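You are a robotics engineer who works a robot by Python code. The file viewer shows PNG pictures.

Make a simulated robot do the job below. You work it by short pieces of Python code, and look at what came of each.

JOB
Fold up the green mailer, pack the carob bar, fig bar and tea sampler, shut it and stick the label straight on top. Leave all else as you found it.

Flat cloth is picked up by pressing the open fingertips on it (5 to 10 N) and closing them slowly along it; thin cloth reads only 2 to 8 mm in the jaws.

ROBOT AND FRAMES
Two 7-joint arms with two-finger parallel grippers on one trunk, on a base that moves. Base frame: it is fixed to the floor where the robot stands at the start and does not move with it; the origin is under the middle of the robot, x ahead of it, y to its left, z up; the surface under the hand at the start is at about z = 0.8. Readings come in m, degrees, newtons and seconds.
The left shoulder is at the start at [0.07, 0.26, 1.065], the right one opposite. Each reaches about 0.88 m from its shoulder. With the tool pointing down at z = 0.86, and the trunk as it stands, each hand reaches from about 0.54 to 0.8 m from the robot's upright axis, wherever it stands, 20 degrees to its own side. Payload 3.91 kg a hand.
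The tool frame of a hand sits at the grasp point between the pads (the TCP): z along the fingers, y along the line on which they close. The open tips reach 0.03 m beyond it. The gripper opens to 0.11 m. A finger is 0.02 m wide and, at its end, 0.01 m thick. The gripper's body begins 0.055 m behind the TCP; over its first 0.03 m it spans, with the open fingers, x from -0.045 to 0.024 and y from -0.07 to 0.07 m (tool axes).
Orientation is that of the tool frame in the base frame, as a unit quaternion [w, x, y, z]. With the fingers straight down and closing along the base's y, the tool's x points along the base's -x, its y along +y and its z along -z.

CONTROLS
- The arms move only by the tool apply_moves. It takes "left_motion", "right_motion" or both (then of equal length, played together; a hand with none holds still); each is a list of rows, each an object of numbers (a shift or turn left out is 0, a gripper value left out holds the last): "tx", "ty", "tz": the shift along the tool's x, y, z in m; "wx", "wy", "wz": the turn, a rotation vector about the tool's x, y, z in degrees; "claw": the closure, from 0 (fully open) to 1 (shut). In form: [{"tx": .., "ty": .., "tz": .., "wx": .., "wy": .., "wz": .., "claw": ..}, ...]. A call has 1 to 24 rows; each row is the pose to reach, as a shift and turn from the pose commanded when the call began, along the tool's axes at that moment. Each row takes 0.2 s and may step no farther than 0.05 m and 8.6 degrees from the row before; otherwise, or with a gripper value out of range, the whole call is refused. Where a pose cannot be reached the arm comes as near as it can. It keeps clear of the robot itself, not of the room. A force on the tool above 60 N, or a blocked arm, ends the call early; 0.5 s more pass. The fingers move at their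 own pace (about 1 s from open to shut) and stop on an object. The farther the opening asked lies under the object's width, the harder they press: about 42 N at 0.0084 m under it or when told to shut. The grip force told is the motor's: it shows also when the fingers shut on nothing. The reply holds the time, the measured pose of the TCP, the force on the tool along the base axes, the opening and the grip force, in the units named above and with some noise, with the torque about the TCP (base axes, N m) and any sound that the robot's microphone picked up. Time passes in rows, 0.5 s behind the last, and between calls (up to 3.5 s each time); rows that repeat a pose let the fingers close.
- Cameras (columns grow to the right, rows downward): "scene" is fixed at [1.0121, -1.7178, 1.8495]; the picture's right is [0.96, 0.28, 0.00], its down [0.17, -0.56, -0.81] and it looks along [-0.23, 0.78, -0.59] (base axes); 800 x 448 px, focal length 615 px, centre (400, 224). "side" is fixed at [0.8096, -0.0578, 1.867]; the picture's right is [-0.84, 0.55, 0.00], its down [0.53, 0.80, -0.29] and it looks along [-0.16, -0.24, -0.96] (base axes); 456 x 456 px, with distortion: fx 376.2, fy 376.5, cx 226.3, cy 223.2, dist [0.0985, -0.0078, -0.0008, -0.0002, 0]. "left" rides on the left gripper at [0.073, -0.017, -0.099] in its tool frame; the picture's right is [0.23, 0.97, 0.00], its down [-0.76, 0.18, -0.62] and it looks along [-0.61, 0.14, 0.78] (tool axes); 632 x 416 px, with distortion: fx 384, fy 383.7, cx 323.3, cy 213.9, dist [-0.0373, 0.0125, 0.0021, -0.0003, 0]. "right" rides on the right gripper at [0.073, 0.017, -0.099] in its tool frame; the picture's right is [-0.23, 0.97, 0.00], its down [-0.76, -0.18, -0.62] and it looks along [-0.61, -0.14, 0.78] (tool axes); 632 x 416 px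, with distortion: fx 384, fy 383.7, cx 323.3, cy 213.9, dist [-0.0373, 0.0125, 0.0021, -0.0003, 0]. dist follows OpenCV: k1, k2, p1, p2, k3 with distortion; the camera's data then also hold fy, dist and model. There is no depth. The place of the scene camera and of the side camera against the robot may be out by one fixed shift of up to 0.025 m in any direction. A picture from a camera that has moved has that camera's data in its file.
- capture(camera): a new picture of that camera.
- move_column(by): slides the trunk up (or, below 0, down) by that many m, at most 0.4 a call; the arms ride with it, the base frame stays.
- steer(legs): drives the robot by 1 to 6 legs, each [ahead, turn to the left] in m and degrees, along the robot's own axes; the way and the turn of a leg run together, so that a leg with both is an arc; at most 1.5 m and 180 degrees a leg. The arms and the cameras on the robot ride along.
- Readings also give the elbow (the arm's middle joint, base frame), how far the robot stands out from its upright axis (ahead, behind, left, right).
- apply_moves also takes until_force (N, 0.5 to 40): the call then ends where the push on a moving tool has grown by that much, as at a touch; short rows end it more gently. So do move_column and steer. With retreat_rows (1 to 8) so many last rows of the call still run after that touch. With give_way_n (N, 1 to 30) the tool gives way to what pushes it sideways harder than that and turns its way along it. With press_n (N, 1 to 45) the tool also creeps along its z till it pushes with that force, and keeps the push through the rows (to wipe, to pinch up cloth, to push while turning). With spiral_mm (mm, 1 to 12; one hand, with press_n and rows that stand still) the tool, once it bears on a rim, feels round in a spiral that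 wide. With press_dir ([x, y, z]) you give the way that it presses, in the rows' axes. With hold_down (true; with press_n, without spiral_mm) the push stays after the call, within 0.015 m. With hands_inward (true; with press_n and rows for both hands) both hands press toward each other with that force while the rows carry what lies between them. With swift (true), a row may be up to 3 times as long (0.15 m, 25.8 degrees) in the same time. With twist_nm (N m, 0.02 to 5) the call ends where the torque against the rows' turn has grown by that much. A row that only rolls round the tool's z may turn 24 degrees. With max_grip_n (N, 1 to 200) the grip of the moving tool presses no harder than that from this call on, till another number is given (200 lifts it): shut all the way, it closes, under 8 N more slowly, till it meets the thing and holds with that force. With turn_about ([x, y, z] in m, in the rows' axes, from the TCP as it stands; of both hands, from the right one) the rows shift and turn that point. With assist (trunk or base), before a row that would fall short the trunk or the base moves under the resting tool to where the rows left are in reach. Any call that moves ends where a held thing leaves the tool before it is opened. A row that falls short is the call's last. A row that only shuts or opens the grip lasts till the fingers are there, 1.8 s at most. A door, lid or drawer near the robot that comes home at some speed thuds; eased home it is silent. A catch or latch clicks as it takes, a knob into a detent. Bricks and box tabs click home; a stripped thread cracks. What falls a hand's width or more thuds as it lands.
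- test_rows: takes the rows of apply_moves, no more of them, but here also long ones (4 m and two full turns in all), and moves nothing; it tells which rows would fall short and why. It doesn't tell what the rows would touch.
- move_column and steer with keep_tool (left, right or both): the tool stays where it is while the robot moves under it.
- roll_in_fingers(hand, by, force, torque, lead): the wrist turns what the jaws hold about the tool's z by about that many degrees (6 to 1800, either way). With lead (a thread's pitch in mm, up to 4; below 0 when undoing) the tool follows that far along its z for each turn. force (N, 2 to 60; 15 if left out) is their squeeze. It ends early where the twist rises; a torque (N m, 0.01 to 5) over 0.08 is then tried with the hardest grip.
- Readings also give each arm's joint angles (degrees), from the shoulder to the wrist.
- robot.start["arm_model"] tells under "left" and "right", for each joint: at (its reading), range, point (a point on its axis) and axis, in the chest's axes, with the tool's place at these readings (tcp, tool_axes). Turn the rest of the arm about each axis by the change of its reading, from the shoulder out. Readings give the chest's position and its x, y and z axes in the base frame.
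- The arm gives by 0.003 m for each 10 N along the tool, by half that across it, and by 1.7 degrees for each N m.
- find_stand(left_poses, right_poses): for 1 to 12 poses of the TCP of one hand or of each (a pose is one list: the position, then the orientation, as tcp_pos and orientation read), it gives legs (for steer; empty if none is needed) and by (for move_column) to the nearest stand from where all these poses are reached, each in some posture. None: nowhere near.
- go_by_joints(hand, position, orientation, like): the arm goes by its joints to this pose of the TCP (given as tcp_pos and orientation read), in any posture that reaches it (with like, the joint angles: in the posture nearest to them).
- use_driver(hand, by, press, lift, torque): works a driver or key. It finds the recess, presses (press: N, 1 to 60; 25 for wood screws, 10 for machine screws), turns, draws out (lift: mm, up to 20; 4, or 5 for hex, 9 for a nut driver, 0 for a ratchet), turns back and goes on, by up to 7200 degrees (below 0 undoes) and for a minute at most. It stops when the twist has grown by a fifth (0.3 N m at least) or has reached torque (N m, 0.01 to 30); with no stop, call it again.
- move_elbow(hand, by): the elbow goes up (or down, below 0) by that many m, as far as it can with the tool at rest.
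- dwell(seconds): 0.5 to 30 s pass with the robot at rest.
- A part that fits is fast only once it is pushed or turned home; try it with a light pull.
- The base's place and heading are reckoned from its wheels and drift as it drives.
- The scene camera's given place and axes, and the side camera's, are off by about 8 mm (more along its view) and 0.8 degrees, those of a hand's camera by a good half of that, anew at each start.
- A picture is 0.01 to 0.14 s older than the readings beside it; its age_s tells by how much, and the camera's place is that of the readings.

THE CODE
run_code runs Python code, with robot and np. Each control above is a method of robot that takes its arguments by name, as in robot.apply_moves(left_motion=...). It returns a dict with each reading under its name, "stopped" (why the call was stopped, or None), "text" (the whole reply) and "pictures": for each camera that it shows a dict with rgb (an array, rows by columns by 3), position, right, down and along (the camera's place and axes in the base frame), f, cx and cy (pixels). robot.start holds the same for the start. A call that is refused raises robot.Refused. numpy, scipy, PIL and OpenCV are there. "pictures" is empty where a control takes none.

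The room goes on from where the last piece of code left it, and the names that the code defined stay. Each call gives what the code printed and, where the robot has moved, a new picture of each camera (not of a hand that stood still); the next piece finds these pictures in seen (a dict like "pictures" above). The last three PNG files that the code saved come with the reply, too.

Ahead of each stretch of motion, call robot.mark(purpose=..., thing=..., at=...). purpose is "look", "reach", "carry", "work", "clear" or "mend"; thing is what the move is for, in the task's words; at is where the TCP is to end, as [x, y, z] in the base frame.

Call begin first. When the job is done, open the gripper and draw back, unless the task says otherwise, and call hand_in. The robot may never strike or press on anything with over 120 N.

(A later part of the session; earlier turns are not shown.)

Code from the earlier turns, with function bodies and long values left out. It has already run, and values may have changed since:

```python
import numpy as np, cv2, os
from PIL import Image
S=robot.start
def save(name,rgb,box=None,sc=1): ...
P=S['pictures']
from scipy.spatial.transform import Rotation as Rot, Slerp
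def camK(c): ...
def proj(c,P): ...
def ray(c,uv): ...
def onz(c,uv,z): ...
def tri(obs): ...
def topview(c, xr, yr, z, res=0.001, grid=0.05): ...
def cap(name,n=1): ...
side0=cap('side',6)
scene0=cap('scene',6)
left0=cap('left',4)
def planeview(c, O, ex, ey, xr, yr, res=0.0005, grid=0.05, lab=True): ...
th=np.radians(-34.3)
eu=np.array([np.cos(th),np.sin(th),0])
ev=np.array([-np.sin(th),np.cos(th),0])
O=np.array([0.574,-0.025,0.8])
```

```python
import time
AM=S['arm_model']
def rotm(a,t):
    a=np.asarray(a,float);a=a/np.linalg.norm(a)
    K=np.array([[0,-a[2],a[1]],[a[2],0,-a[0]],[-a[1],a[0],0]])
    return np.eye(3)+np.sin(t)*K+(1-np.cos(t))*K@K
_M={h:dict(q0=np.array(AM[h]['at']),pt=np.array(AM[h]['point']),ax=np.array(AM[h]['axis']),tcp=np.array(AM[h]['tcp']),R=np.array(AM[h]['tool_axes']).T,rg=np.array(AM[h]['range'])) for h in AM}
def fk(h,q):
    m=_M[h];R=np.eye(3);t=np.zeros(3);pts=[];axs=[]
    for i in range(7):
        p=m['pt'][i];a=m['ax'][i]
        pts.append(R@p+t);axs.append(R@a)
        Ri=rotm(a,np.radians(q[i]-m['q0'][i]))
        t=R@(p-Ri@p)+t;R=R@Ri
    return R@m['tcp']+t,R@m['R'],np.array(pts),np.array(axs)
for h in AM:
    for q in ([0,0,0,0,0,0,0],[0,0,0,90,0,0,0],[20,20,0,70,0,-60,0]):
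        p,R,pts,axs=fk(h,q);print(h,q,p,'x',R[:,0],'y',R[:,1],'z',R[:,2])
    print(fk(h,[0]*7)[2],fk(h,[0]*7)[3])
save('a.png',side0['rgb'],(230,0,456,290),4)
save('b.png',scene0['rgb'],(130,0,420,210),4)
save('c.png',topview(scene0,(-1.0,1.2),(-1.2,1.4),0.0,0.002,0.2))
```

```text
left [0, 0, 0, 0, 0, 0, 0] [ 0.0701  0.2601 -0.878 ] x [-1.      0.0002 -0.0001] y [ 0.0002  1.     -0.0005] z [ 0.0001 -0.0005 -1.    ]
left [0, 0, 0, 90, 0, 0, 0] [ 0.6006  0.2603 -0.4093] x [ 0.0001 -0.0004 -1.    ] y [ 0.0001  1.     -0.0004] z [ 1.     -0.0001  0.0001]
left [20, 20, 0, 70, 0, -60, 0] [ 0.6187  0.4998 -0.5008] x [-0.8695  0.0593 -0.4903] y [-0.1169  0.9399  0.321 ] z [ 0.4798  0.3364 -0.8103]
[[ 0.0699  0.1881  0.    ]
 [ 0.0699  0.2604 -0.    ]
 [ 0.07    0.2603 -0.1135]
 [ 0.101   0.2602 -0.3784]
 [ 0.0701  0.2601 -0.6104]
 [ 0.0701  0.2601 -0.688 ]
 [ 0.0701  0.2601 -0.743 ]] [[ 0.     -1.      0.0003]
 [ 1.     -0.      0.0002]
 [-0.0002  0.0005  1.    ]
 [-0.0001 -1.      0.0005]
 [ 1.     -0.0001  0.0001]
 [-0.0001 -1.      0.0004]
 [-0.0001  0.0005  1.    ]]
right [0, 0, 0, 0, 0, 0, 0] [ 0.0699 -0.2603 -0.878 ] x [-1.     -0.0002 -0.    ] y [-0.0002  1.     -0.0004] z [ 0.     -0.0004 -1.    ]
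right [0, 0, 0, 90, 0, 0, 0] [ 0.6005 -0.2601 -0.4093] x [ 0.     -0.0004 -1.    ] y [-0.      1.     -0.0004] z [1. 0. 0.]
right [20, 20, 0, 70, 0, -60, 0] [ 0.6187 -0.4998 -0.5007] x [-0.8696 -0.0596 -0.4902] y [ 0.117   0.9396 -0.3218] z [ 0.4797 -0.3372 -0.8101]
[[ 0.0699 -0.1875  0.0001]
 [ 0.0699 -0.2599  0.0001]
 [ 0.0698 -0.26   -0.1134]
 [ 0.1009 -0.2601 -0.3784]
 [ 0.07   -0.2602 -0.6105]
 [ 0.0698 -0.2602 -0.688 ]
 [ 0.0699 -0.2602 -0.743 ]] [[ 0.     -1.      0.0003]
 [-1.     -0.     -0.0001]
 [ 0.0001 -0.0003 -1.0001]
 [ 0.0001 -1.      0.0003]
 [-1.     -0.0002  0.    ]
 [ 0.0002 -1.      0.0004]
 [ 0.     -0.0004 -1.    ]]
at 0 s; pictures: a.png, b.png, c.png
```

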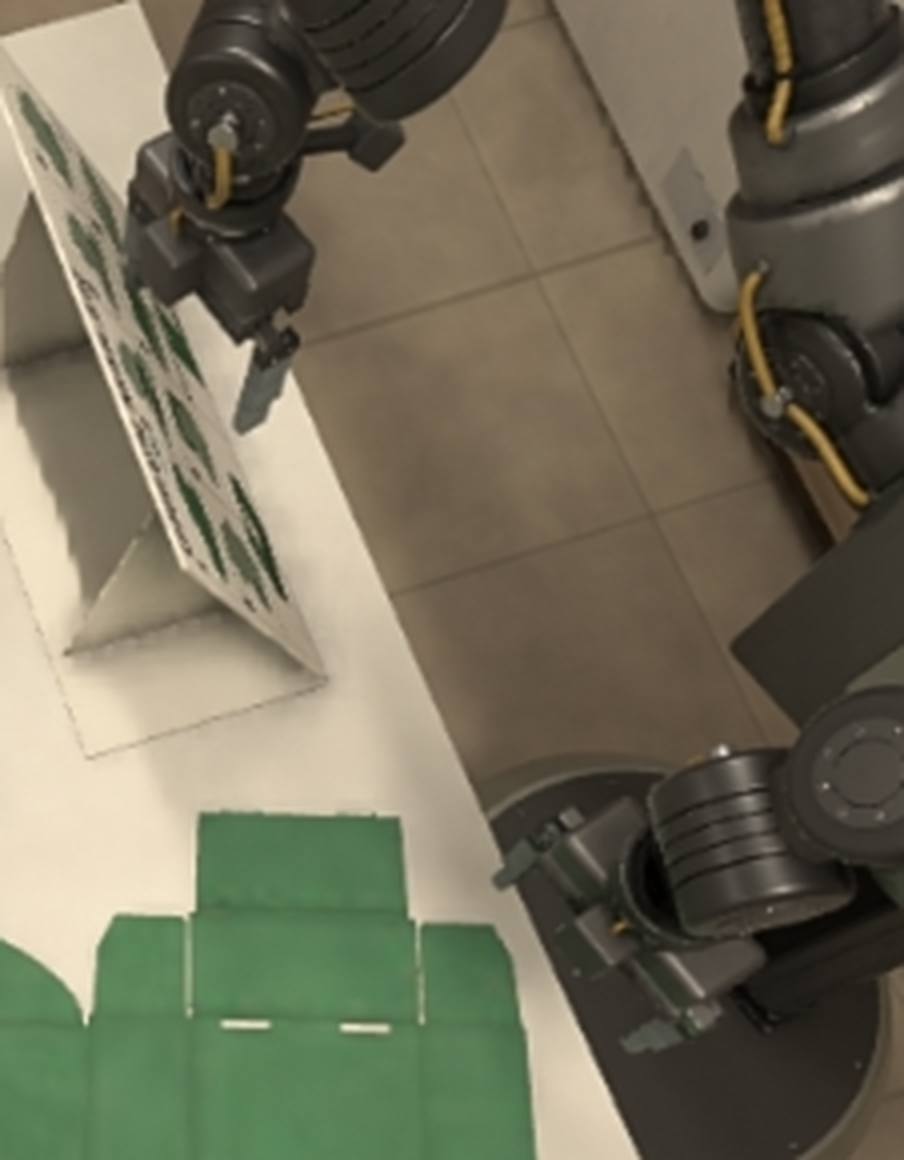

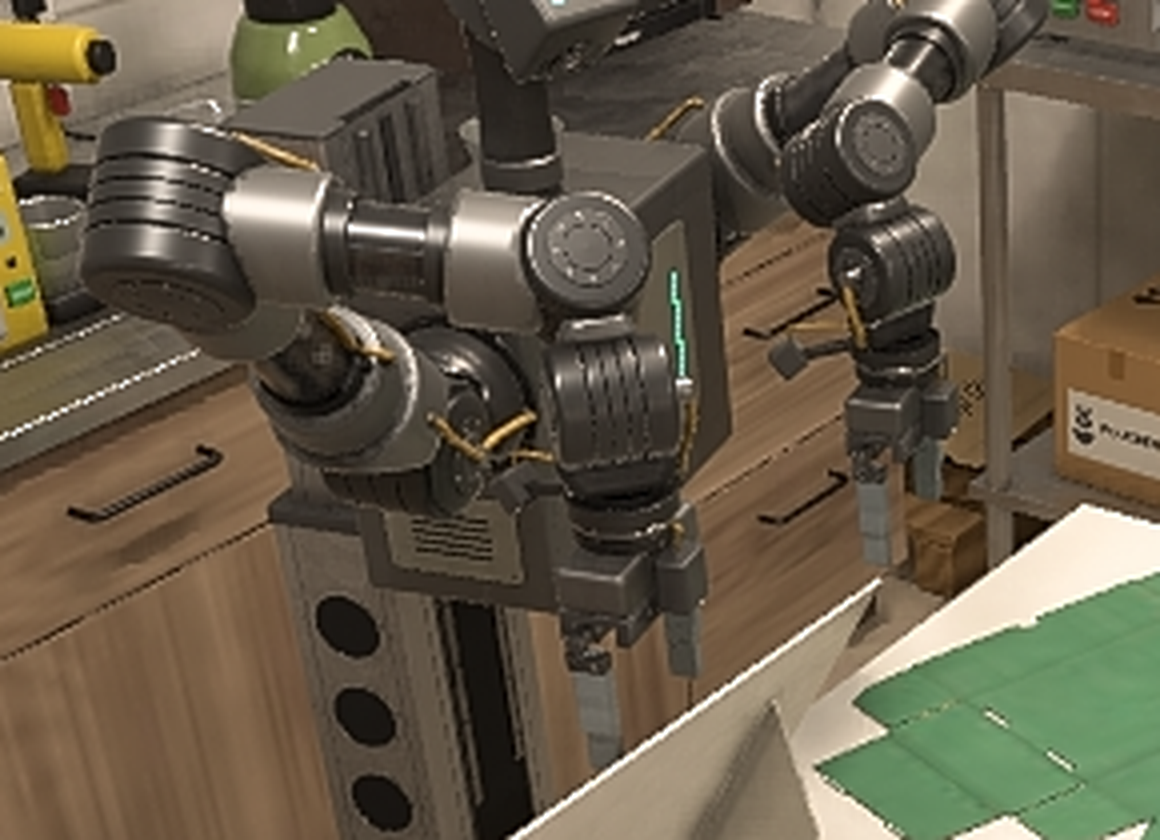

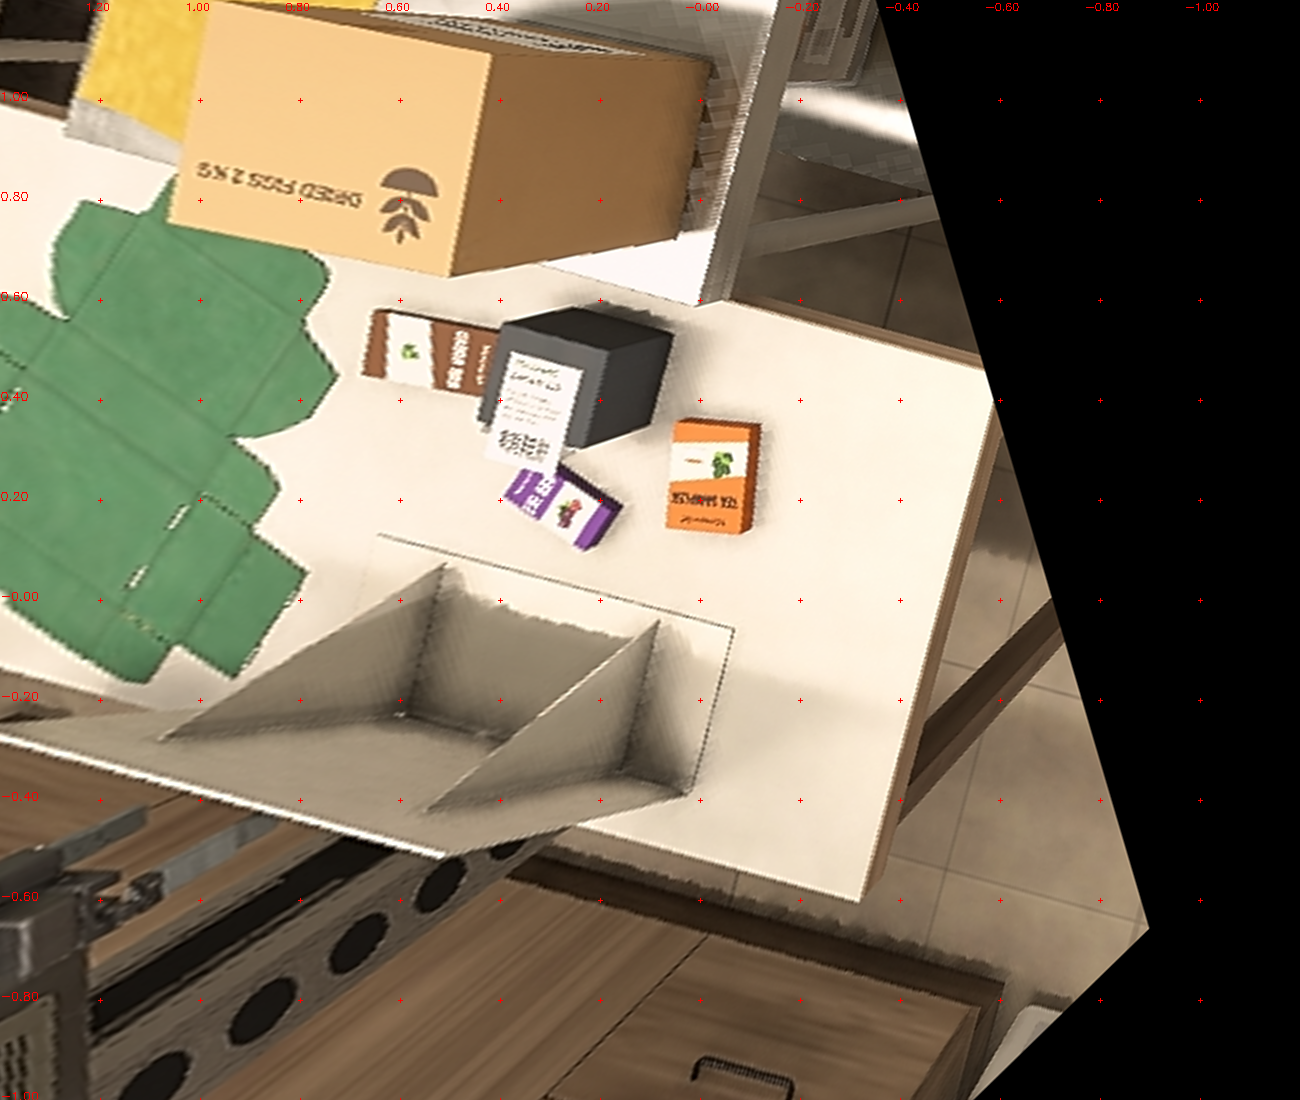

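```python
def zoom(c,box,sc,name,step=10,marks=None):
    im=Image.fromarray(c['rgb']).crop(box).resize(((box[2]-box[0])*sc,(box[3]-box[1])*sc),Image.BICUBIC)
    a=np.array(im)
    for x in range((box[0]//step+1)*step,box[2],step):
        X=int((x-box[0]+0.5)*sc)
        cv2.line(a,(X,0),(X,6),(255,0,0),1)
        if x%(2*step)==0: cv2.putText(a,str(x),(X-12,18),0,0.4,(255,0,0),1)
    for y in range((box[1]//step+1)*step,box[3],step):
        Y=int((y-box[1]+0.5)*sc)
        cv2.line(a,(0,Y),(6,Y),(255,0,0),1)
        if y%(2*step)==0: cv2.putText(a,str(y),(8,Y+4),0,0.4,(255,0,0),1)
    if marks is not None:
        for m in np.asarray(marks).reshape(-1,2):
            cv2.circle(a,(int((m[0]-box[0]+0.5)*sc),int((m[1]-box[1]+0.5)*sc)),3,(255,0,255),1)
    Image.fromarray(a).save(name)
    return a
zoom(side0,(110,0,330,240),5,'a.png')
zoom(scene0,(200,130,470,360),5,'b.png')
zoom(left0,(100,80,560,240),3,'c.png')
```

```text
at 0 s; pictures: a.png, b.png, c.png
```

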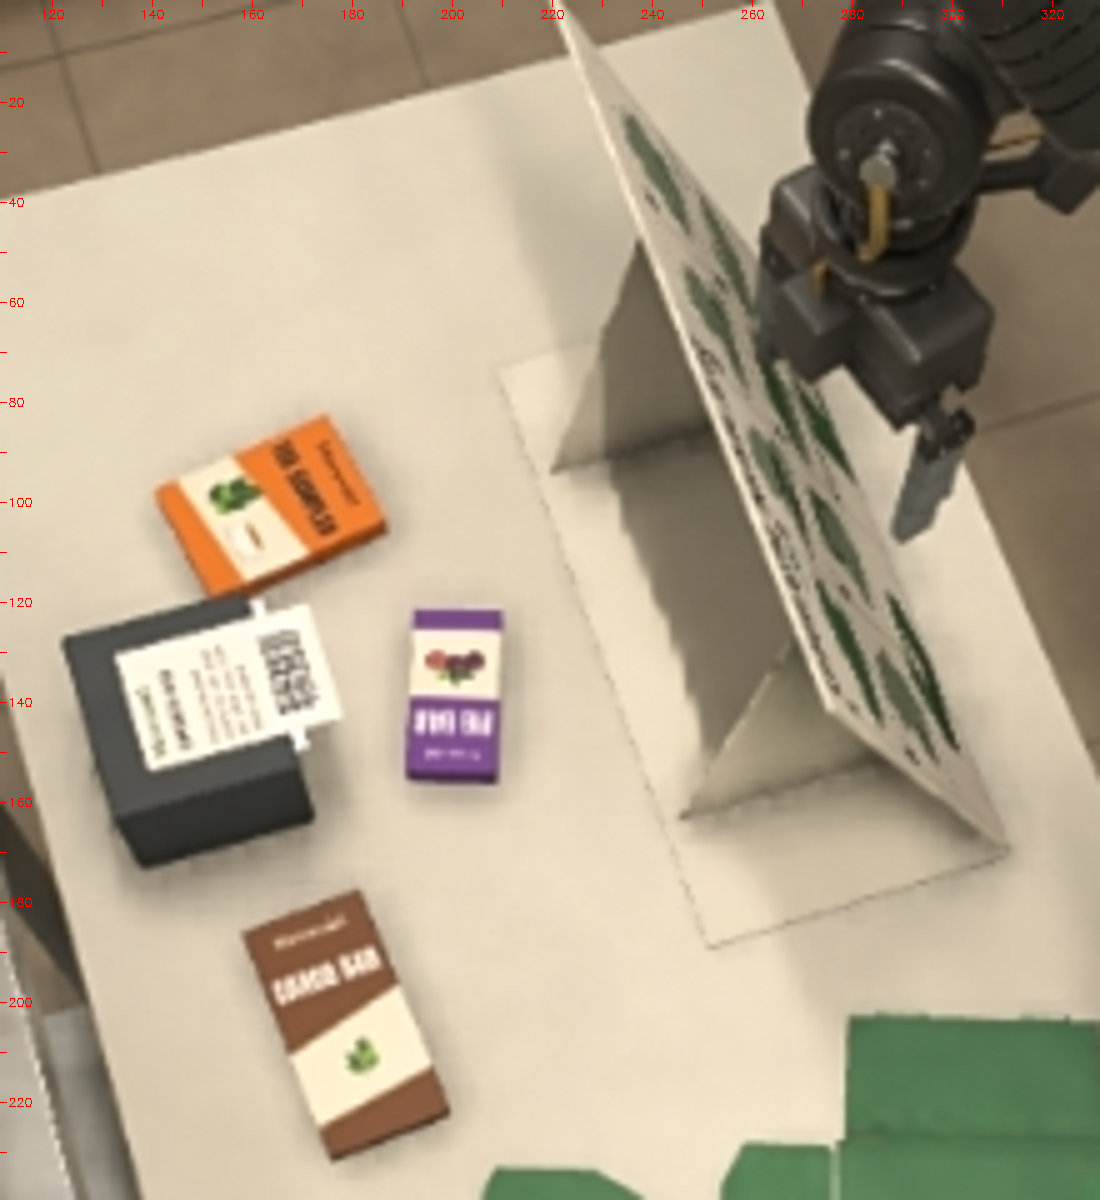

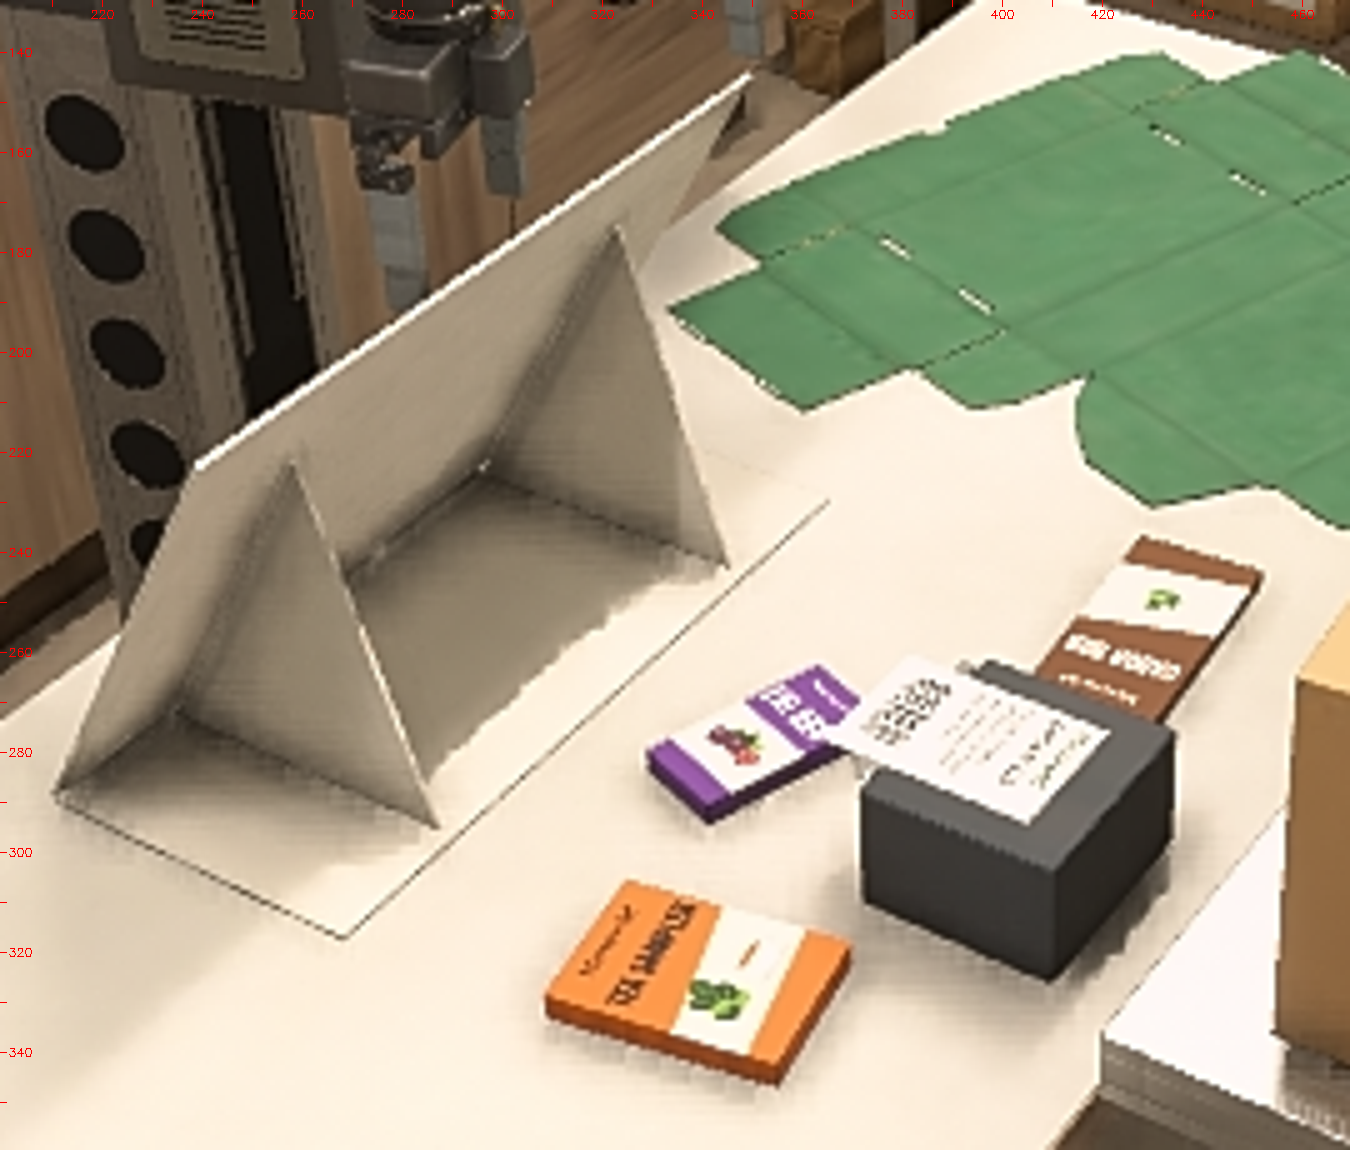

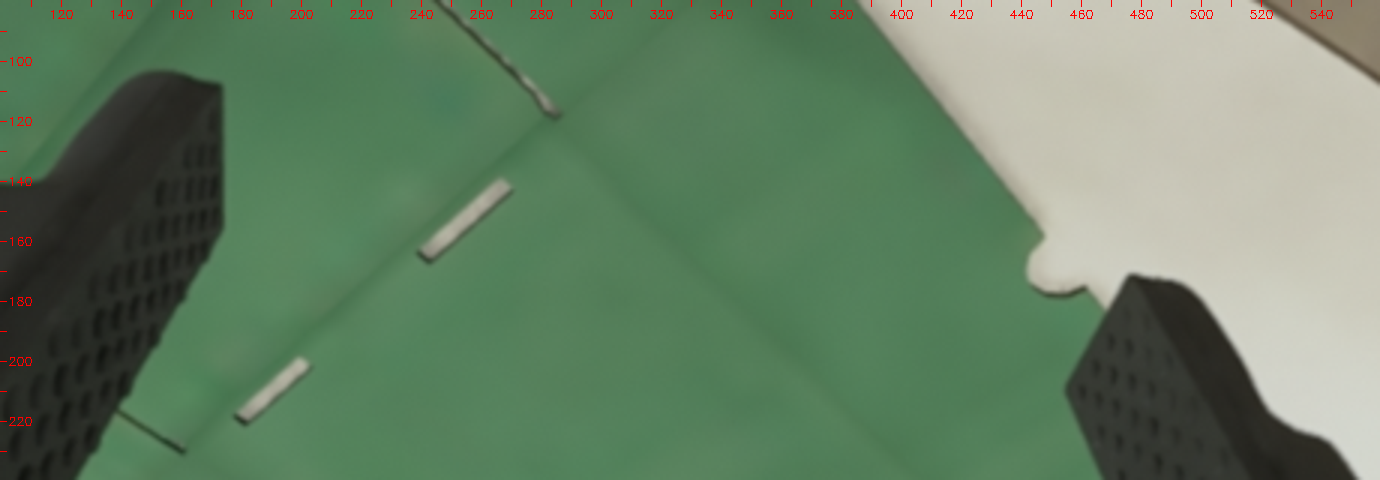

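```python
from scipy.optimize import least_squares
def zs(p,o,sc): return np.array(o)+np.array(p)/sc-0.5
def rs(c,p,top): return proj(c,O+(top-p[1]*0.0005)*eu+(0.32-p[0]*0.0005)*ev)[0]
obs={}
def add(n,cam,uv): obs.setdefault(n,{})[cam]=np.array(uv,float)
for n,a,b in [('cardTL',(832,712),(752,74)),('cbL',(712,946),(829,500)),('cbR',(497,370),(343,938)),('gL',(682,818),(729,568)),('gR',(552,472),(438,828)),
  ('dFR',(62,638),(1054,868)),('dFL',(117,818),(1175,735)),('lFR',(115,653),(1029,823)),('lFL',(147,771),(1111,732)),('lNR',(309,604),(826,735)),('lNL',(342,717),(913,655)),
  ('teaNR',(326,415),(546,996)),('teaFR',(155,490),(778,1066)),('teaNL',(386,520),(628,880)),('figNR',(503,611),(646,753)),('figFR',(415,610),(708,805)),('figNL',(497,774),(818,665)),('carNL',(449,1105),(1140,535)),('carFL',(330,1155),(1263,571)),('tipRL',(902,540),(508,195))]:
    add(n,'side',zs(a,(110,0),5));add(n,'scene',zs(b,(200,130),5))
for n,a,b,l in [('bLB',(400,772),(428,766),None),('bLF',(399,941),(428,932),(401,482)),('bRB',(876,778),(893,768),(880,314)),('bRF',(874,948),(893,934),(879,486)),('bN',(634,1148),(664,1122),(639,689)),
  ('b1',(1198,720),(1210,707),None),('b2',(1196,1017),(1208,1000),None),('b3',(80,704),(114,703),None),('b4',(77,1001),(106,992),None),('b5',(1002,302),(1015,298),None),('b6',(288,291),(311,296),None)]:
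    add(n,'side',rs(side0,a,0.42));add(n,'scene',rs(scene0,b,0.42))
    if l: add(n,'left',rs(left0,l,0.2))
add('tipLR','scene',zs((748,55),(200,130),5));add('tipLR','side',(353.8,220.0));add('tipLL','side',(385.8,260.8))
known={'tipRL':[0.3679,-0.4998+0.059,1.0181],'tipLR':[0.3823,-0.0619-0.059,0.9417],'tipLL':[0.3823,-0.0619+0.059,0.9417]}
cams={'side':side0,'scene':scene0,'left':left0}
def adj(c,d):
    c=dict(c);R=Rot.from_rotvec(d[3:]).as_matrix()
    c['position']=np.array(c['position'])+d[:3]
    for k in('right','down','along'): c[k]=R@np.array(c[k])
    return c
names=list(obs)
X0=np.array([known[n] if n in known else tri([(cams[k],v) for k,v in obs[n].items()])[0] for n in names])
def res(x):
    cs={k:adj(cams[k],x[6*i:6*i+6]) for i,k in enumerate(cams)}
    zt=x[18];sh=x[19:22];X=x[22:].reshape(-1,3);r=[]
    r+=list((x[0:3]-sh)/0.007)+list(x[3:6]/0.009)+list((x[6:9]-sh)/0.007)+list(x[9:12]/0.009)+list(x[12:15]/0.003)+list(x[15:18]/0.005)+[(zt-0.802)/0.005]+list(sh/0.012)
    for n,p in zip(names,X):
        for k,v in obs[n].items(): r+=list((proj(cs[k],p)[0]-v)/0.5)
        if n in known: r+=list((p-known[n])/0.002)
        if n[0]=='b' or n in('cbL','cbR','gL','gR'): r.append((p[2]-zt)/0.0005)
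    return np.array(r)
sol=least_squares(res,np.r_[np.zeros(18),0.802,np.zeros(3),X0.ravel()],loss='soft_l1')
x=sol.x;print(sol.cost,x[:18].reshape(3,6),x[18:22])
for n,p in zip(names,x[22:].reshape(-1,3)): print(n,p)
CAL={k:x[6*i:6*i+6].copy() for i,k in enumerate(cams)}
PT=dict(zip(names,x[22:].reshape(-1,3)))
sideC=adj(side0,CAL['side']);sceneC=adj(scene0,CAL['scene'])
print('cardTR',onz(sceneC,(238.5,222.7),PT['cardTL'][2]),'cardBL',onz(sideC,(311.9,169.5),x[18]))
save('a.png',topview(sideC,(0.2,1.1),(-1.05,0.35),x[18],0.001))
```

```text
13.091636279561541 [[-0.007  -0.0093 -0.0084  0.0041 -0.0035  0.0056]
 [-0.0028 -0.0081 -0.0039  0.0062  0.0006 -0.0039]
 [-0.0022  0.001  -0.0012  0.0013  0.0024  0.0005]] [ 0.8038 -0.0042 -0.0076 -0.0052]
cardTL [ 0.4742 -0.3627  1.0678]
cbL [ 0.5131 -0.3743  0.8037]
cbR [ 0.406  -0.7808  0.8038]
gL [ 0.4812 -0.4528  0.8038]
gR [ 0.417  -0.6973  0.8039]
dFR [ 0.7417 -0.7148  0.8778]
dFL [ 0.7715 -0.6021  0.873 ]
lFR [ 0.722  -0.6895  0.8787]
lFL [ 0.7428 -0.6153  0.8787]
lNR [ 0.6111 -0.6566  0.8792]
lNL [ 0.6325 -0.5849  0.8782]
teaNR [ 0.5212 -0.802   0.8179]
teaFR [ 0.6394 -0.8133  0.8177]
teaNL [ 0.5284 -0.718   0.8175]
figNR [ 0.5007 -0.6255  0.8157]
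figFR [ 0.5461 -0.6552  0.8168]
figNL [ 0.5626 -0.5341  0.8163]
carNL [ 0.6979 -0.3725  0.815 ]
carFL [ 0.771  -0.3846  0.8141]
tipRL [ 0.3676 -0.4407  1.0183]
bLB [0.6671 0.0478 0.8038]
bLF [0.5984 0.0947 0.8038]
bRB [ 0.5341 -0.1455  0.8038]
bRF [ 0.465  -0.0977  0.8038]
bN [0.4493 0.0557 0.8037]
b1 [ 0.469  -0.2935  0.8037]
b2 [ 0.3484 -0.2103  0.8038]
b3 [0.7831 0.1604 0.8038]
b4 [0.6632 0.244  0.8038]
b5 [ 0.6936 -0.3291  0.8037]
b6 [ 0.895  -0.039   0.8038]
tipLR [ 0.3823 -0.1229  0.9424]
tipLL [ 0.3839 -0.0016  0.9412]
cardTR [[ 0.3657 -0.7713  1.0678]] cardBL [[ 0.326  -0.3262  0.8038]]
at 0 s; pictures: a.png
```

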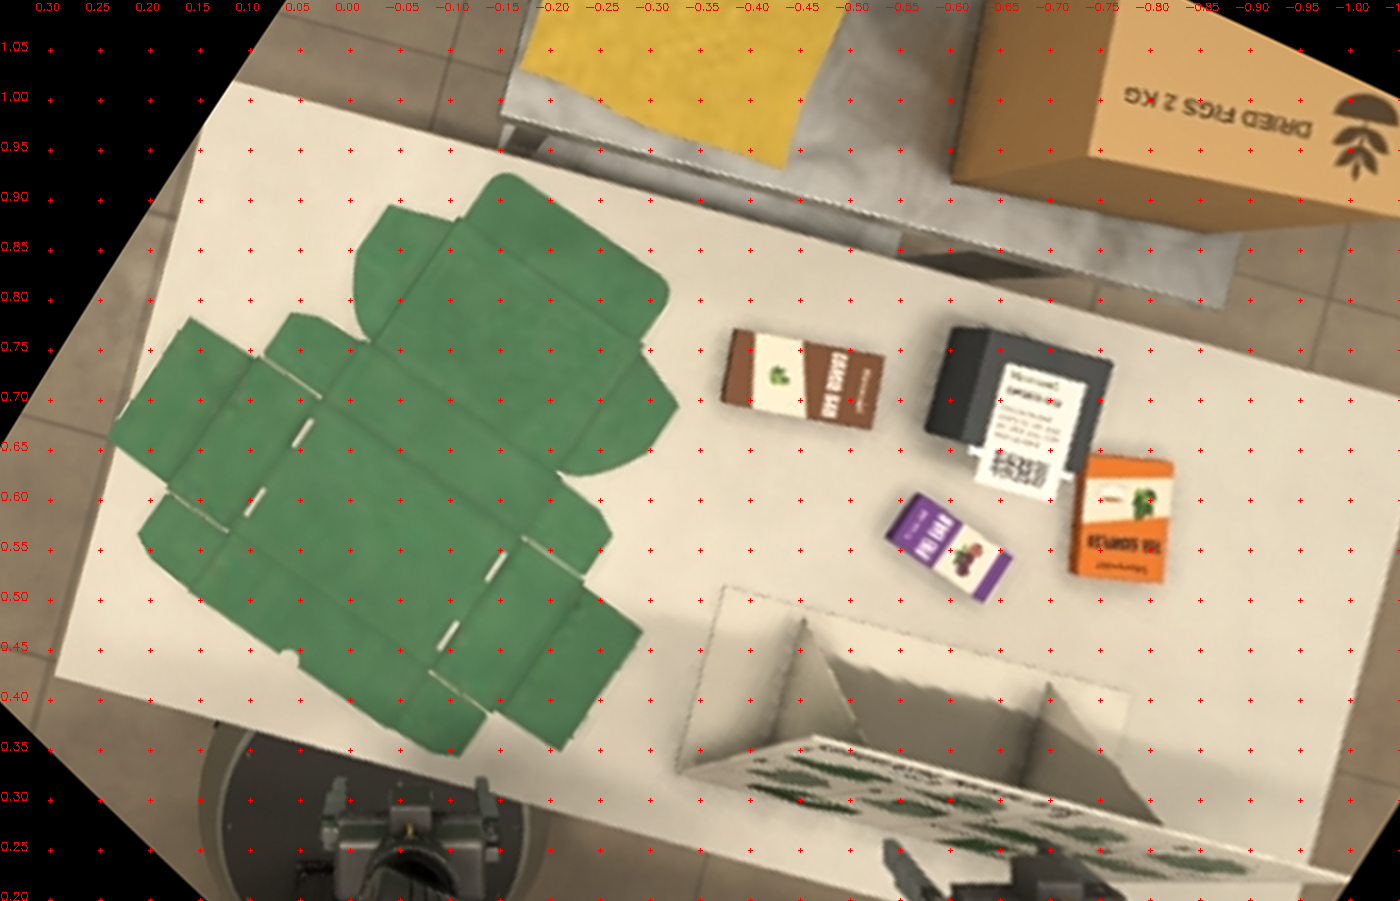

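```python
def unit(v): v=np.asarray(v,float);return v/np.linalg.norm(v)
def q2R(q): return Rot.from_quat([q[1],q[2],q[3],q[0]]).as_matrix()
def R2q(R):
    q=Rot.from_matrix(R).as_quat();return [float(q[3]),float(q[0]),float(q[1]),float(q[2])]
def Rz(d): return rotm([0,0,1],np.radians(d))
def RA(a,d): return rotm(a,np.radians(d))
def toolR(z,x=None,y=None):
    z=unit(z)
    if x is not None:
        x=np.asarray(x,float);x=unit(x-z*(x@z));y=np.cross(z,x)
    else:
        y=np.asarray(y,float);y=unit(y-z*(y@z));x=np.cross(y,z)
    return np.c_[x,y,z]
ST=dict(S)
CMD={h:(np.array(S[h+'_tcp_pos']),q2R(S[h+'_orientation'])) for h in('left','right')}
CLAW={'left':0.,'right':0.}
def meas(h): return np.array(ST[h+'_tcp_pos']),q2R(ST[h+'_orientation'])
def chest(): return np.array(ST['chest position']),np.array(ST['chest axes']).T
def ik(h,p,R,q0,ch=None,it=80,cen=0.0):
    cp,cR=ch if ch is not None else chest()
    p=cR.T@(np.asarray(p)-cp);R=cR.T@R
    rg=_M[h]['rg'];q=np.array(q0,float);mid=rg.mean(1);hw=(rg[:,1]-rg[:,0])/2
    for i in range(it):
        pp,RR,pts,axs=fk(h,q)
        e=np.r_[p-pp,0.25*Rot.from_matrix(R@RR.T).as_rotvec()]
        J=np.r_[np.cross(axs,pp-pts).T,0.25*axs.T]
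        Ji=J.T@np.linalg.inv(J@J.T+1e-4*np.eye(6))
        dq=Ji@e
        if cen and i<it-12:
            g=-((q-mid)/hw)**5*cen
            dq=dq+(np.eye(7)-Ji@J)@g
        elif np.linalg.norm(e)<2e-5: break
        n=np.abs(dq).max()
        if n>0.25: dq*=0.25/n
        q=np.clip(q+np.degrees(dq),rg[:,0],rg[:,1])
    pp,RR,pts,axs=fk(h,q)
    err=np.linalg.norm(np.r_[p-pp,0.25*Rot.from_matrix(R@RR.T).as_rotvec()])
    return q,err,np.min(np.minimum(q-rg[:,0],rg[:,1]-q)),pts@cR.T+cp
def ikall(h,p,R,ch=None,n=14):
    rg=_M[h]['rg'];rs_=np.random.RandomState(0);out=[]
    seeds=[[20,20,0,70,0,-60,0],ST[h+'_joint angles']]+[rg[:,0]+(rg[:,1]-rg[:,0])*(0.15+0.7*rs_.rand(7)) for i in range(n)]
    for s in seeds:
        q,e,m,pts=ik(h,p,R,s,ch,70,0.3)
        if e<1e-3 and not any(np.abs(q-o[0]).max()<20 for o in out): out.append((q,m,pts[3]))
    return sorted(out,key=lambda o:-o[1])
def frame(c,thd):
    return np.array([c[0],c[1],ZT]),Rz(thd)
ZT=0.803
def B(F,u,v,z=0): return F[0]+F[1]@np.array([u,v,z])
def D(F,u,v,z=0): return F[1]@np.array([u,v,z],float)
def tip(p,R): return (np.asarray(p)-0.03*R[:,2],R)
F1=frame((0.49,0.10),15)
def dirv(yaw,pitch): 
    y,p=np.radians([yaw,pitch]);return np.array([np.cos(y)*np.cos(p),np.sin(y)*np.cos(p),-np.sin(p)])
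tests=[]
F=F1
tests.append(('right','hold35',tip(B(F,0,-0.05),toolR(F[1]@dirv(0,55),y=D(F,0,1)))))
tests.append(('right','holdv',tip(B(F,0.01,-0.05),toolR([0,0,-1],y=D(F,0,1)))))
tests.append(('left','lid0',tip(B(F,0.22,0.12,-0.012),toolR(F[1]@dirv(-65,0),x=[0,0,-1]))))
tests.append(('left','lid0up',tip(B(F,0.22,0.12,-0.012),toolR(F[1]@dirv(-65,0),x=[0,0,1]))))
tests.append(('left','lid115',tip(B(F,0.03,0.10,0.13),toolR(F[1]@dirv(-80,20),x=D(F,-1,0,0)))))
tests.append(('left','front0',tip(B(F,-0.14,0.08,-0.015),toolR(F[1]@dirv(-20,25),x=[0,0,-1]))))
tests.append(('left','ear',tip(B(F,0.1,0.18,0.03),toolR(F[1]@dirv(-90,50),x=D(F,-1,0,0)))))
tests.append(('left','flap0',tip(B(F,0.0,0.25,-0.015),toolR(F[1]@dirv(-80,25),x=[0,0,-1]))))
tests.append(('left','click',tip(B(F,0.0,0.12,0.02),toolR([0,0,-1],y=D(F,0,1)))))
for hz in (1.17,1.27):
    ch=(np.array([0,0,hz]),np.eye(3));print(hz)
    for h,n,(p,R) in tests:
        print(' ',h,n,[(np.round(q).astype(int).tolist(),int(m),np.round(e,2).tolist()) for q,m,e in ikall(h,p,R,ch,8)[:3]])
```

```text
1.17
  right hold35 [([27, -1, -52, 108, -9, -98, 48], 17, [0.26, -0.23, 0.84]), ([31, 1, -62, 108, 12, -98, 37], 17, [0.28, -0.24, 0.85]), ([37, 2, -73, 107, 39, -99, 23], 16, [0.3, -0.25, 0.87])]
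  right holdv [([89, -11, -105, 69, -76, 4, 156], 7, [0.44, -0.16, 1.15])]
  left lid0 [([39, 42, -68, 61, 12, 41, 60], 59, [0.27, 0.49, 0.94]), ([29, 32, -21, 56, -43, 35, 19], 41, [0.26, 0.45, 0.9])]
  left lid0up [([44, 43, -84, 59, 28, 39, -108], 55, [0.28, 0.49, 0.96]), ([58, -5, 96, 54, 47, -111, 15], 4, [0.39, 0.26, 0.97]), ([37, 18, 31, 27, -83, -3, 157], 0, [0.31, 0.39, 0.9])]
  left lid115 [([36, 67, -48, 121, -27, 9, 151], 21, [0.19, 0.6, 1.04]), ([51, 70, -70, 121, -16, 9, 152], 19, [0.2, 0.61, 1.08])]
  left front0 [([-31, 11, -49, 138, 53, -26, -28], 5, [-0.1, 0.31, 0.84])]
  left ear [([63, 59, -70, 95, -59, 14, 138], 25, [0.27, 0.57, 1.08])]
  left flap0 [([-7, 65, -13, 103, -40, 27, 35], 41, [0.08, 0.6, 1.0]), ([35, 79, -79, 104, -4, 30, 47], 39, [0.13, 0.63, 1.09])]
  left click [([101, 29, -120, 116, -64, -1, -171], 0, [0.41, 0.42, 1.22])]
1.27
  right hold35 [([35, 5, -65, 94, -42, -80, 95], 28, [0.3, -0.27, 0.97]), ([26, 3, -67, 96, 21, -81, 33], 26, [0.25, -0.25, 0.93]), ([89, -19, -140, 94, -45, -39, -172], 0, [0.42, -0.12, 1.24])]
  right holdv [([73, -12, -98, 54, -77, -11, 141], 7, [0.42, -0.15, 1.16]), ([30, -18, -37, 71, 18, -105, 8], 5, [0.27, -0.13, 0.97])]
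  left lid0 [([39, 23, -60, 20, -1, 66, 44], 18, [0.31, 0.38, 1.0])]
  left lid0up [([48, 8, 118, 20, 4, -88, 41], 17, [0.34, 0.34, 1.01]), ([39, 22, -64, 17, 11, 67, -126], 15, [0.31, 0.37, 1.0])]
  left lid115 [([22, 59, -43, 110, -27, 11, 135], 33, [0.17, 0.57, 1.08])]
  left front0 [([-26, 18, -52, 118, 50, -16, -6], 26, [-0.07, 0.35, 0.93])]
  left ear [([50, 53, -65, 83, -55, 11, 125], 28, [0.27, 0.55, 1.12])]
  left flap0 [([22, 67, -71, 88, -6, 35, 38], 56, [0.15, 0.6, 1.11]), ([1, 57, -26, 85, -41, 31, 20], 42, [0.1, 0.57, 1.05])]
  left click []
at 0 s; pictures: none, as the robot has not moved
```

```python
t0=time.time()
def best(h,p,R,ch,seeds=([20,20,0,70,0,-60,0],[40,30,-60,80,-50,-30,100],[80,30,-90,90,-60,0,150])):
    b=(-99,None)
    for s in seeds:
        q,e,m,pts=ik(h,p,R,s,ch,45,0.4)
        rg=_M[h]['rg'];m=np.min(np.minimum(q-rg[:,0],rg[:,1]-q)[:6])
        if e<1.5e-3 and m>b[0]: b=(m,q)
    return b
for hz in (1.25,1.34,1.42):
    ch=(np.array([0,0,hz]),np.eye(3));print(hz,' y:',[0.45,0.3,0.2,0.1,0.0,-0.1])
    for x_ in (0.3,0.4,0.5,0.6,0.7):
        print(x_,[int(best('left',*tip([x_,y_,0.803],toolR([0,0,-1],y=[0,1,0])),ch)[0]) for y_ in (0.45,0.3,0.2,0.1,0.0,-0.1)])
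print(time.time()-t0)
```

```text
1.25  y: [0.45, 0.3, 0.2, 0.1, 0.0, -0.1]
0.3 [16, -99, -99, -99, -99, -99]
0.4 [15, 13, -99, -99, -99, 0]
0.5 [15, 13, 11, 9, 6, 2]
0.6 [14, 12, 11, 8, 7, -99]
0.7 [-99, 24, 21, 11, -99, -99]
1.34  y: [0.45, 0.3, 0.2, 0.1, 0.0, -0.1]
0.3 [27, 16, 8, 7, 7, 11]
0.4 [22, 16, 12, 8, 10, 6]
0.5 [20, 15, 12, 13, 10, 2]
0.6 [28, 20, 19, 15, 8, -99]
0.7 [-99, -99, -99, -99, -99, -99]
1.42  y: [0.45, 0.3, 0.2, 0.1, 0.0, -0.1]
0.3 [36, 22, 23, 22, 22, 11]
0.4 [28, 22, 22, 21, 16, 7]
0.5 [31, 25, 21, 16, 15, -99]
0.6 [16, 28, 26, 15, -99, -99]
0.7 [-99, -99, -99, -99, -99, -99]
9.318637371063232
at 0 s; pictures: none, as the robot has not moved
```

```python
from scipy.interpolate import PchipInterpolator
LOG=[]
def upd(r,brief=True):
    global ST
    for k,v in r.items():
        if k not in('pictures',): ST[k]=v
    LOG.append({k:v for k,v in r.items() if k!='pictures'})
    return r
def resync(hs=('left','right')):
    for h in hs: CMD[h]=meas(h)
def show(r=None,full=False):
    if full and r: print(r['text']);return
    if r: 
        print('t',r.get('clock'),'stopped:',r.get('stopped'))
        std=('clock','left_','right_','trunk','robot x','stands','chest')
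        ex=[l for l in r['text'].split('\n') if not l.startswith(std)]
        if ex: print(' | '.join(ex))
    for h in('left','right'):
        p,R=meas(h)
        print(h,'tip',p+0.03*R[:,2],'err',np.round((p-CMD[h][0])*1000,1),'%.1f'%np.degrees(Rot.from_matrix(R@CMD[h][1].T).magnitude()),'F',ST[h+'_contact_force'],'T',ST[h+'_torque'],'open',ST[h+'_opening'],ST[h+'_finger_force'],'q',np.round(ST[h+'_joint angles']).astype(int).tolist(),'elb',ST[h+'_elbow'])
def rows_of(h,poses):
    p0,R0=CMD[h];out=[]
    for ps in poses:
        t=R0.T@(ps[0]-p0);w=np.degrees(Rot.from_matrix(R0.T@ps[1]).as_rotvec())
        d=dict(tx=float(t[0]),ty=float(t[1]),tz=float(t[2]),wx=float(w[0]),wy=float(w[1]),wz=float(w[2]))
        if len(ps)>2 and ps[2] is not None: d['claw']=float(np.clip(ps[2],0,1))
        out.append(d)
    return out
def claw(w): return 1-w/0.11
def spline(h,keys,ts=None,start=None):
    # keys: (p,R[,claw]); returns f(t), t in 0..1
    st=start if start is not None else (CMD[h][0],CMD[h][1],CLAW[h])
    ks=[st];c=st[2]
    for k in keys:
        if len(k)>2 and k[2] is not None: c=k[2]
        ks.append((np.asarray(k[0],float),k[1],c))
    if ts is None:
        d=[max(np.linalg.norm(b[0]-a[0])/0.04,np.degrees(Rot.from_matrix(b[1]@a[1].T).magnitude())/8,abs(b[2]-a[2])*3,1e-3) for a,b in zip(ks,ks[1:])]
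        ts=np.r_[0,np.cumsum(d)]/np.sum(d)
    else: ts=np.r_[0,ts]
    Rm=ks[len(ks)//2][1]
    Y=np.array([np.r_[k[0],Rot.from_matrix(k[1]@Rm.T).as_rotvec(),k[2]] for k in ks])
    f=PchipInterpolator(ts,Y)
    def g(t):
        y=f(t);return (y[:3],Rot.from_rotvec(y[3:6]).as_matrix()@Rm,float(y[6]))
    return g
def ease(n,a=0.2):
    v=np.minimum(1,np.minimum((np.arange(n)+0.7)/(a*n+1e-9),(n-np.arange(n)-0.3)/(a*n+1e-9)))
    return np.cumsum(v)/v.sum()
def sample(fs,v=0.04,w=8.0,nmin=1,a=0.2):
    for n in range(nmin,200):
        ts=ease(n,a);ok=True;out={}
        for h,f in fs.items():
            ps=[f(t) for t in ts];al=[f(0)]+ps;out[h]=ps
            for A_,B_ in zip(al,al[1:]):
                if np.linalg.norm(B_[0]-A_[0])>v or np.degrees(Rot.from_matrix(B_[1]@A_[1].T).magnitude())>w: ok=False;break
            if not ok: break
        if ok: return out
def play(ps,quiet=False,**kw):
    n=len(next(iter(ps.values())));k=int(np.ceil(n/24));m=int(np.ceil(n/k))
    for i in range(0,n,m):
        args={h+'_motion':rows_of(h,p[i:i+m]) for h,p in ps.items()}
        r=upd(robot.apply_moves(**args,**kw))
        for h,p in ps.items():
            last=p[i:i+m][-1]
            if r['stopped'] or kw.get('press_n') or kw.get('give_way_n'): CMD[h]=meas(h)
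            else: CMD[h]=(last[0].copy(),last[1].copy())
            if len(last)>2 and last[2] is not None: CLAW[h]=last[2]
        if r['stopped']: break
    if not quiet: show(r)
    return r
def test(ps):
    args={}
    for h,p in ps.items():
        idx=np.unique(np.round(np.linspace(0,len(p)-1,min(24,len(p)))).astype(int))
        args[h+'_motion']=rows_of(h,[p[i] for i in idx])
    r=robot.test_rows(**args);print(r['text']);return r
def mark(purpose,thing,at): robot.mark(purpose=purpose,thing=thing,at=[float(a) for a in at])
def capc(name,n=3):
    c=cap(name,n)
    return adj(c,CAL[name]) if name in('side','scene') else c
mark('reach','green mailer',CMD['left'][0]+[0,0,0.235])
r=upd(robot.move_column(by=0.235));resync();print(r['text'])
right1=cap('right',4);left1=cap('left',4)
save('a.png',right1['rgb'][::-1,::-1],None,2)
```

```text
clock: 3.5
left_tcp_pos: [0.3834, -0.0614, 1.205]
left_orientation: [0.0, -0.001, 1.0, 0.001]
left_contact_force: [0.3, 0.2, 1.2]
left_torque: [0.02, 0.0, 0.03]
left_opening: 0.11
left_finger_force: 0.1
left_joint angles: [127.3, -7.4, -98.5, 104.0, -66.7, 32.5, -154.6]
left_elbow: [0.3681, 0.179, 1.5219]
right_tcp_pos: [0.3682, -0.4992, 1.2834]
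right_orientation: [0.0, 0.0, 1.0, 0.001]
right_contact_force: [-0.2, 0.0, -0.1]
right_torque: [-0.02, 0.03, -0.03]
right_opening: 0.1098
right_finger_force: 0.0
right_joint angles: [-3.6, 134.0, 9.3, 113.4, -72.5, 41.1, 125.2]
right_elbow: [0.1178, -0.5292, 1.5611]
trunk travel left (down, up): [-0.81, 0.13]
robot x, y, heading: [0.0023, 0.0004, 0.3]
stands out: [0.445, 0.284, 0.324, 0.611]
chest position: [0.0002, -0.0016, 1.2992]
chest axes: [[1.0, 0.0, -0.0002], [0.0, 1.0, 0.0002], [0.0002, -0.0002, 1.0]]
at 3 s; pictures: scene, right, left, side, a.png
```

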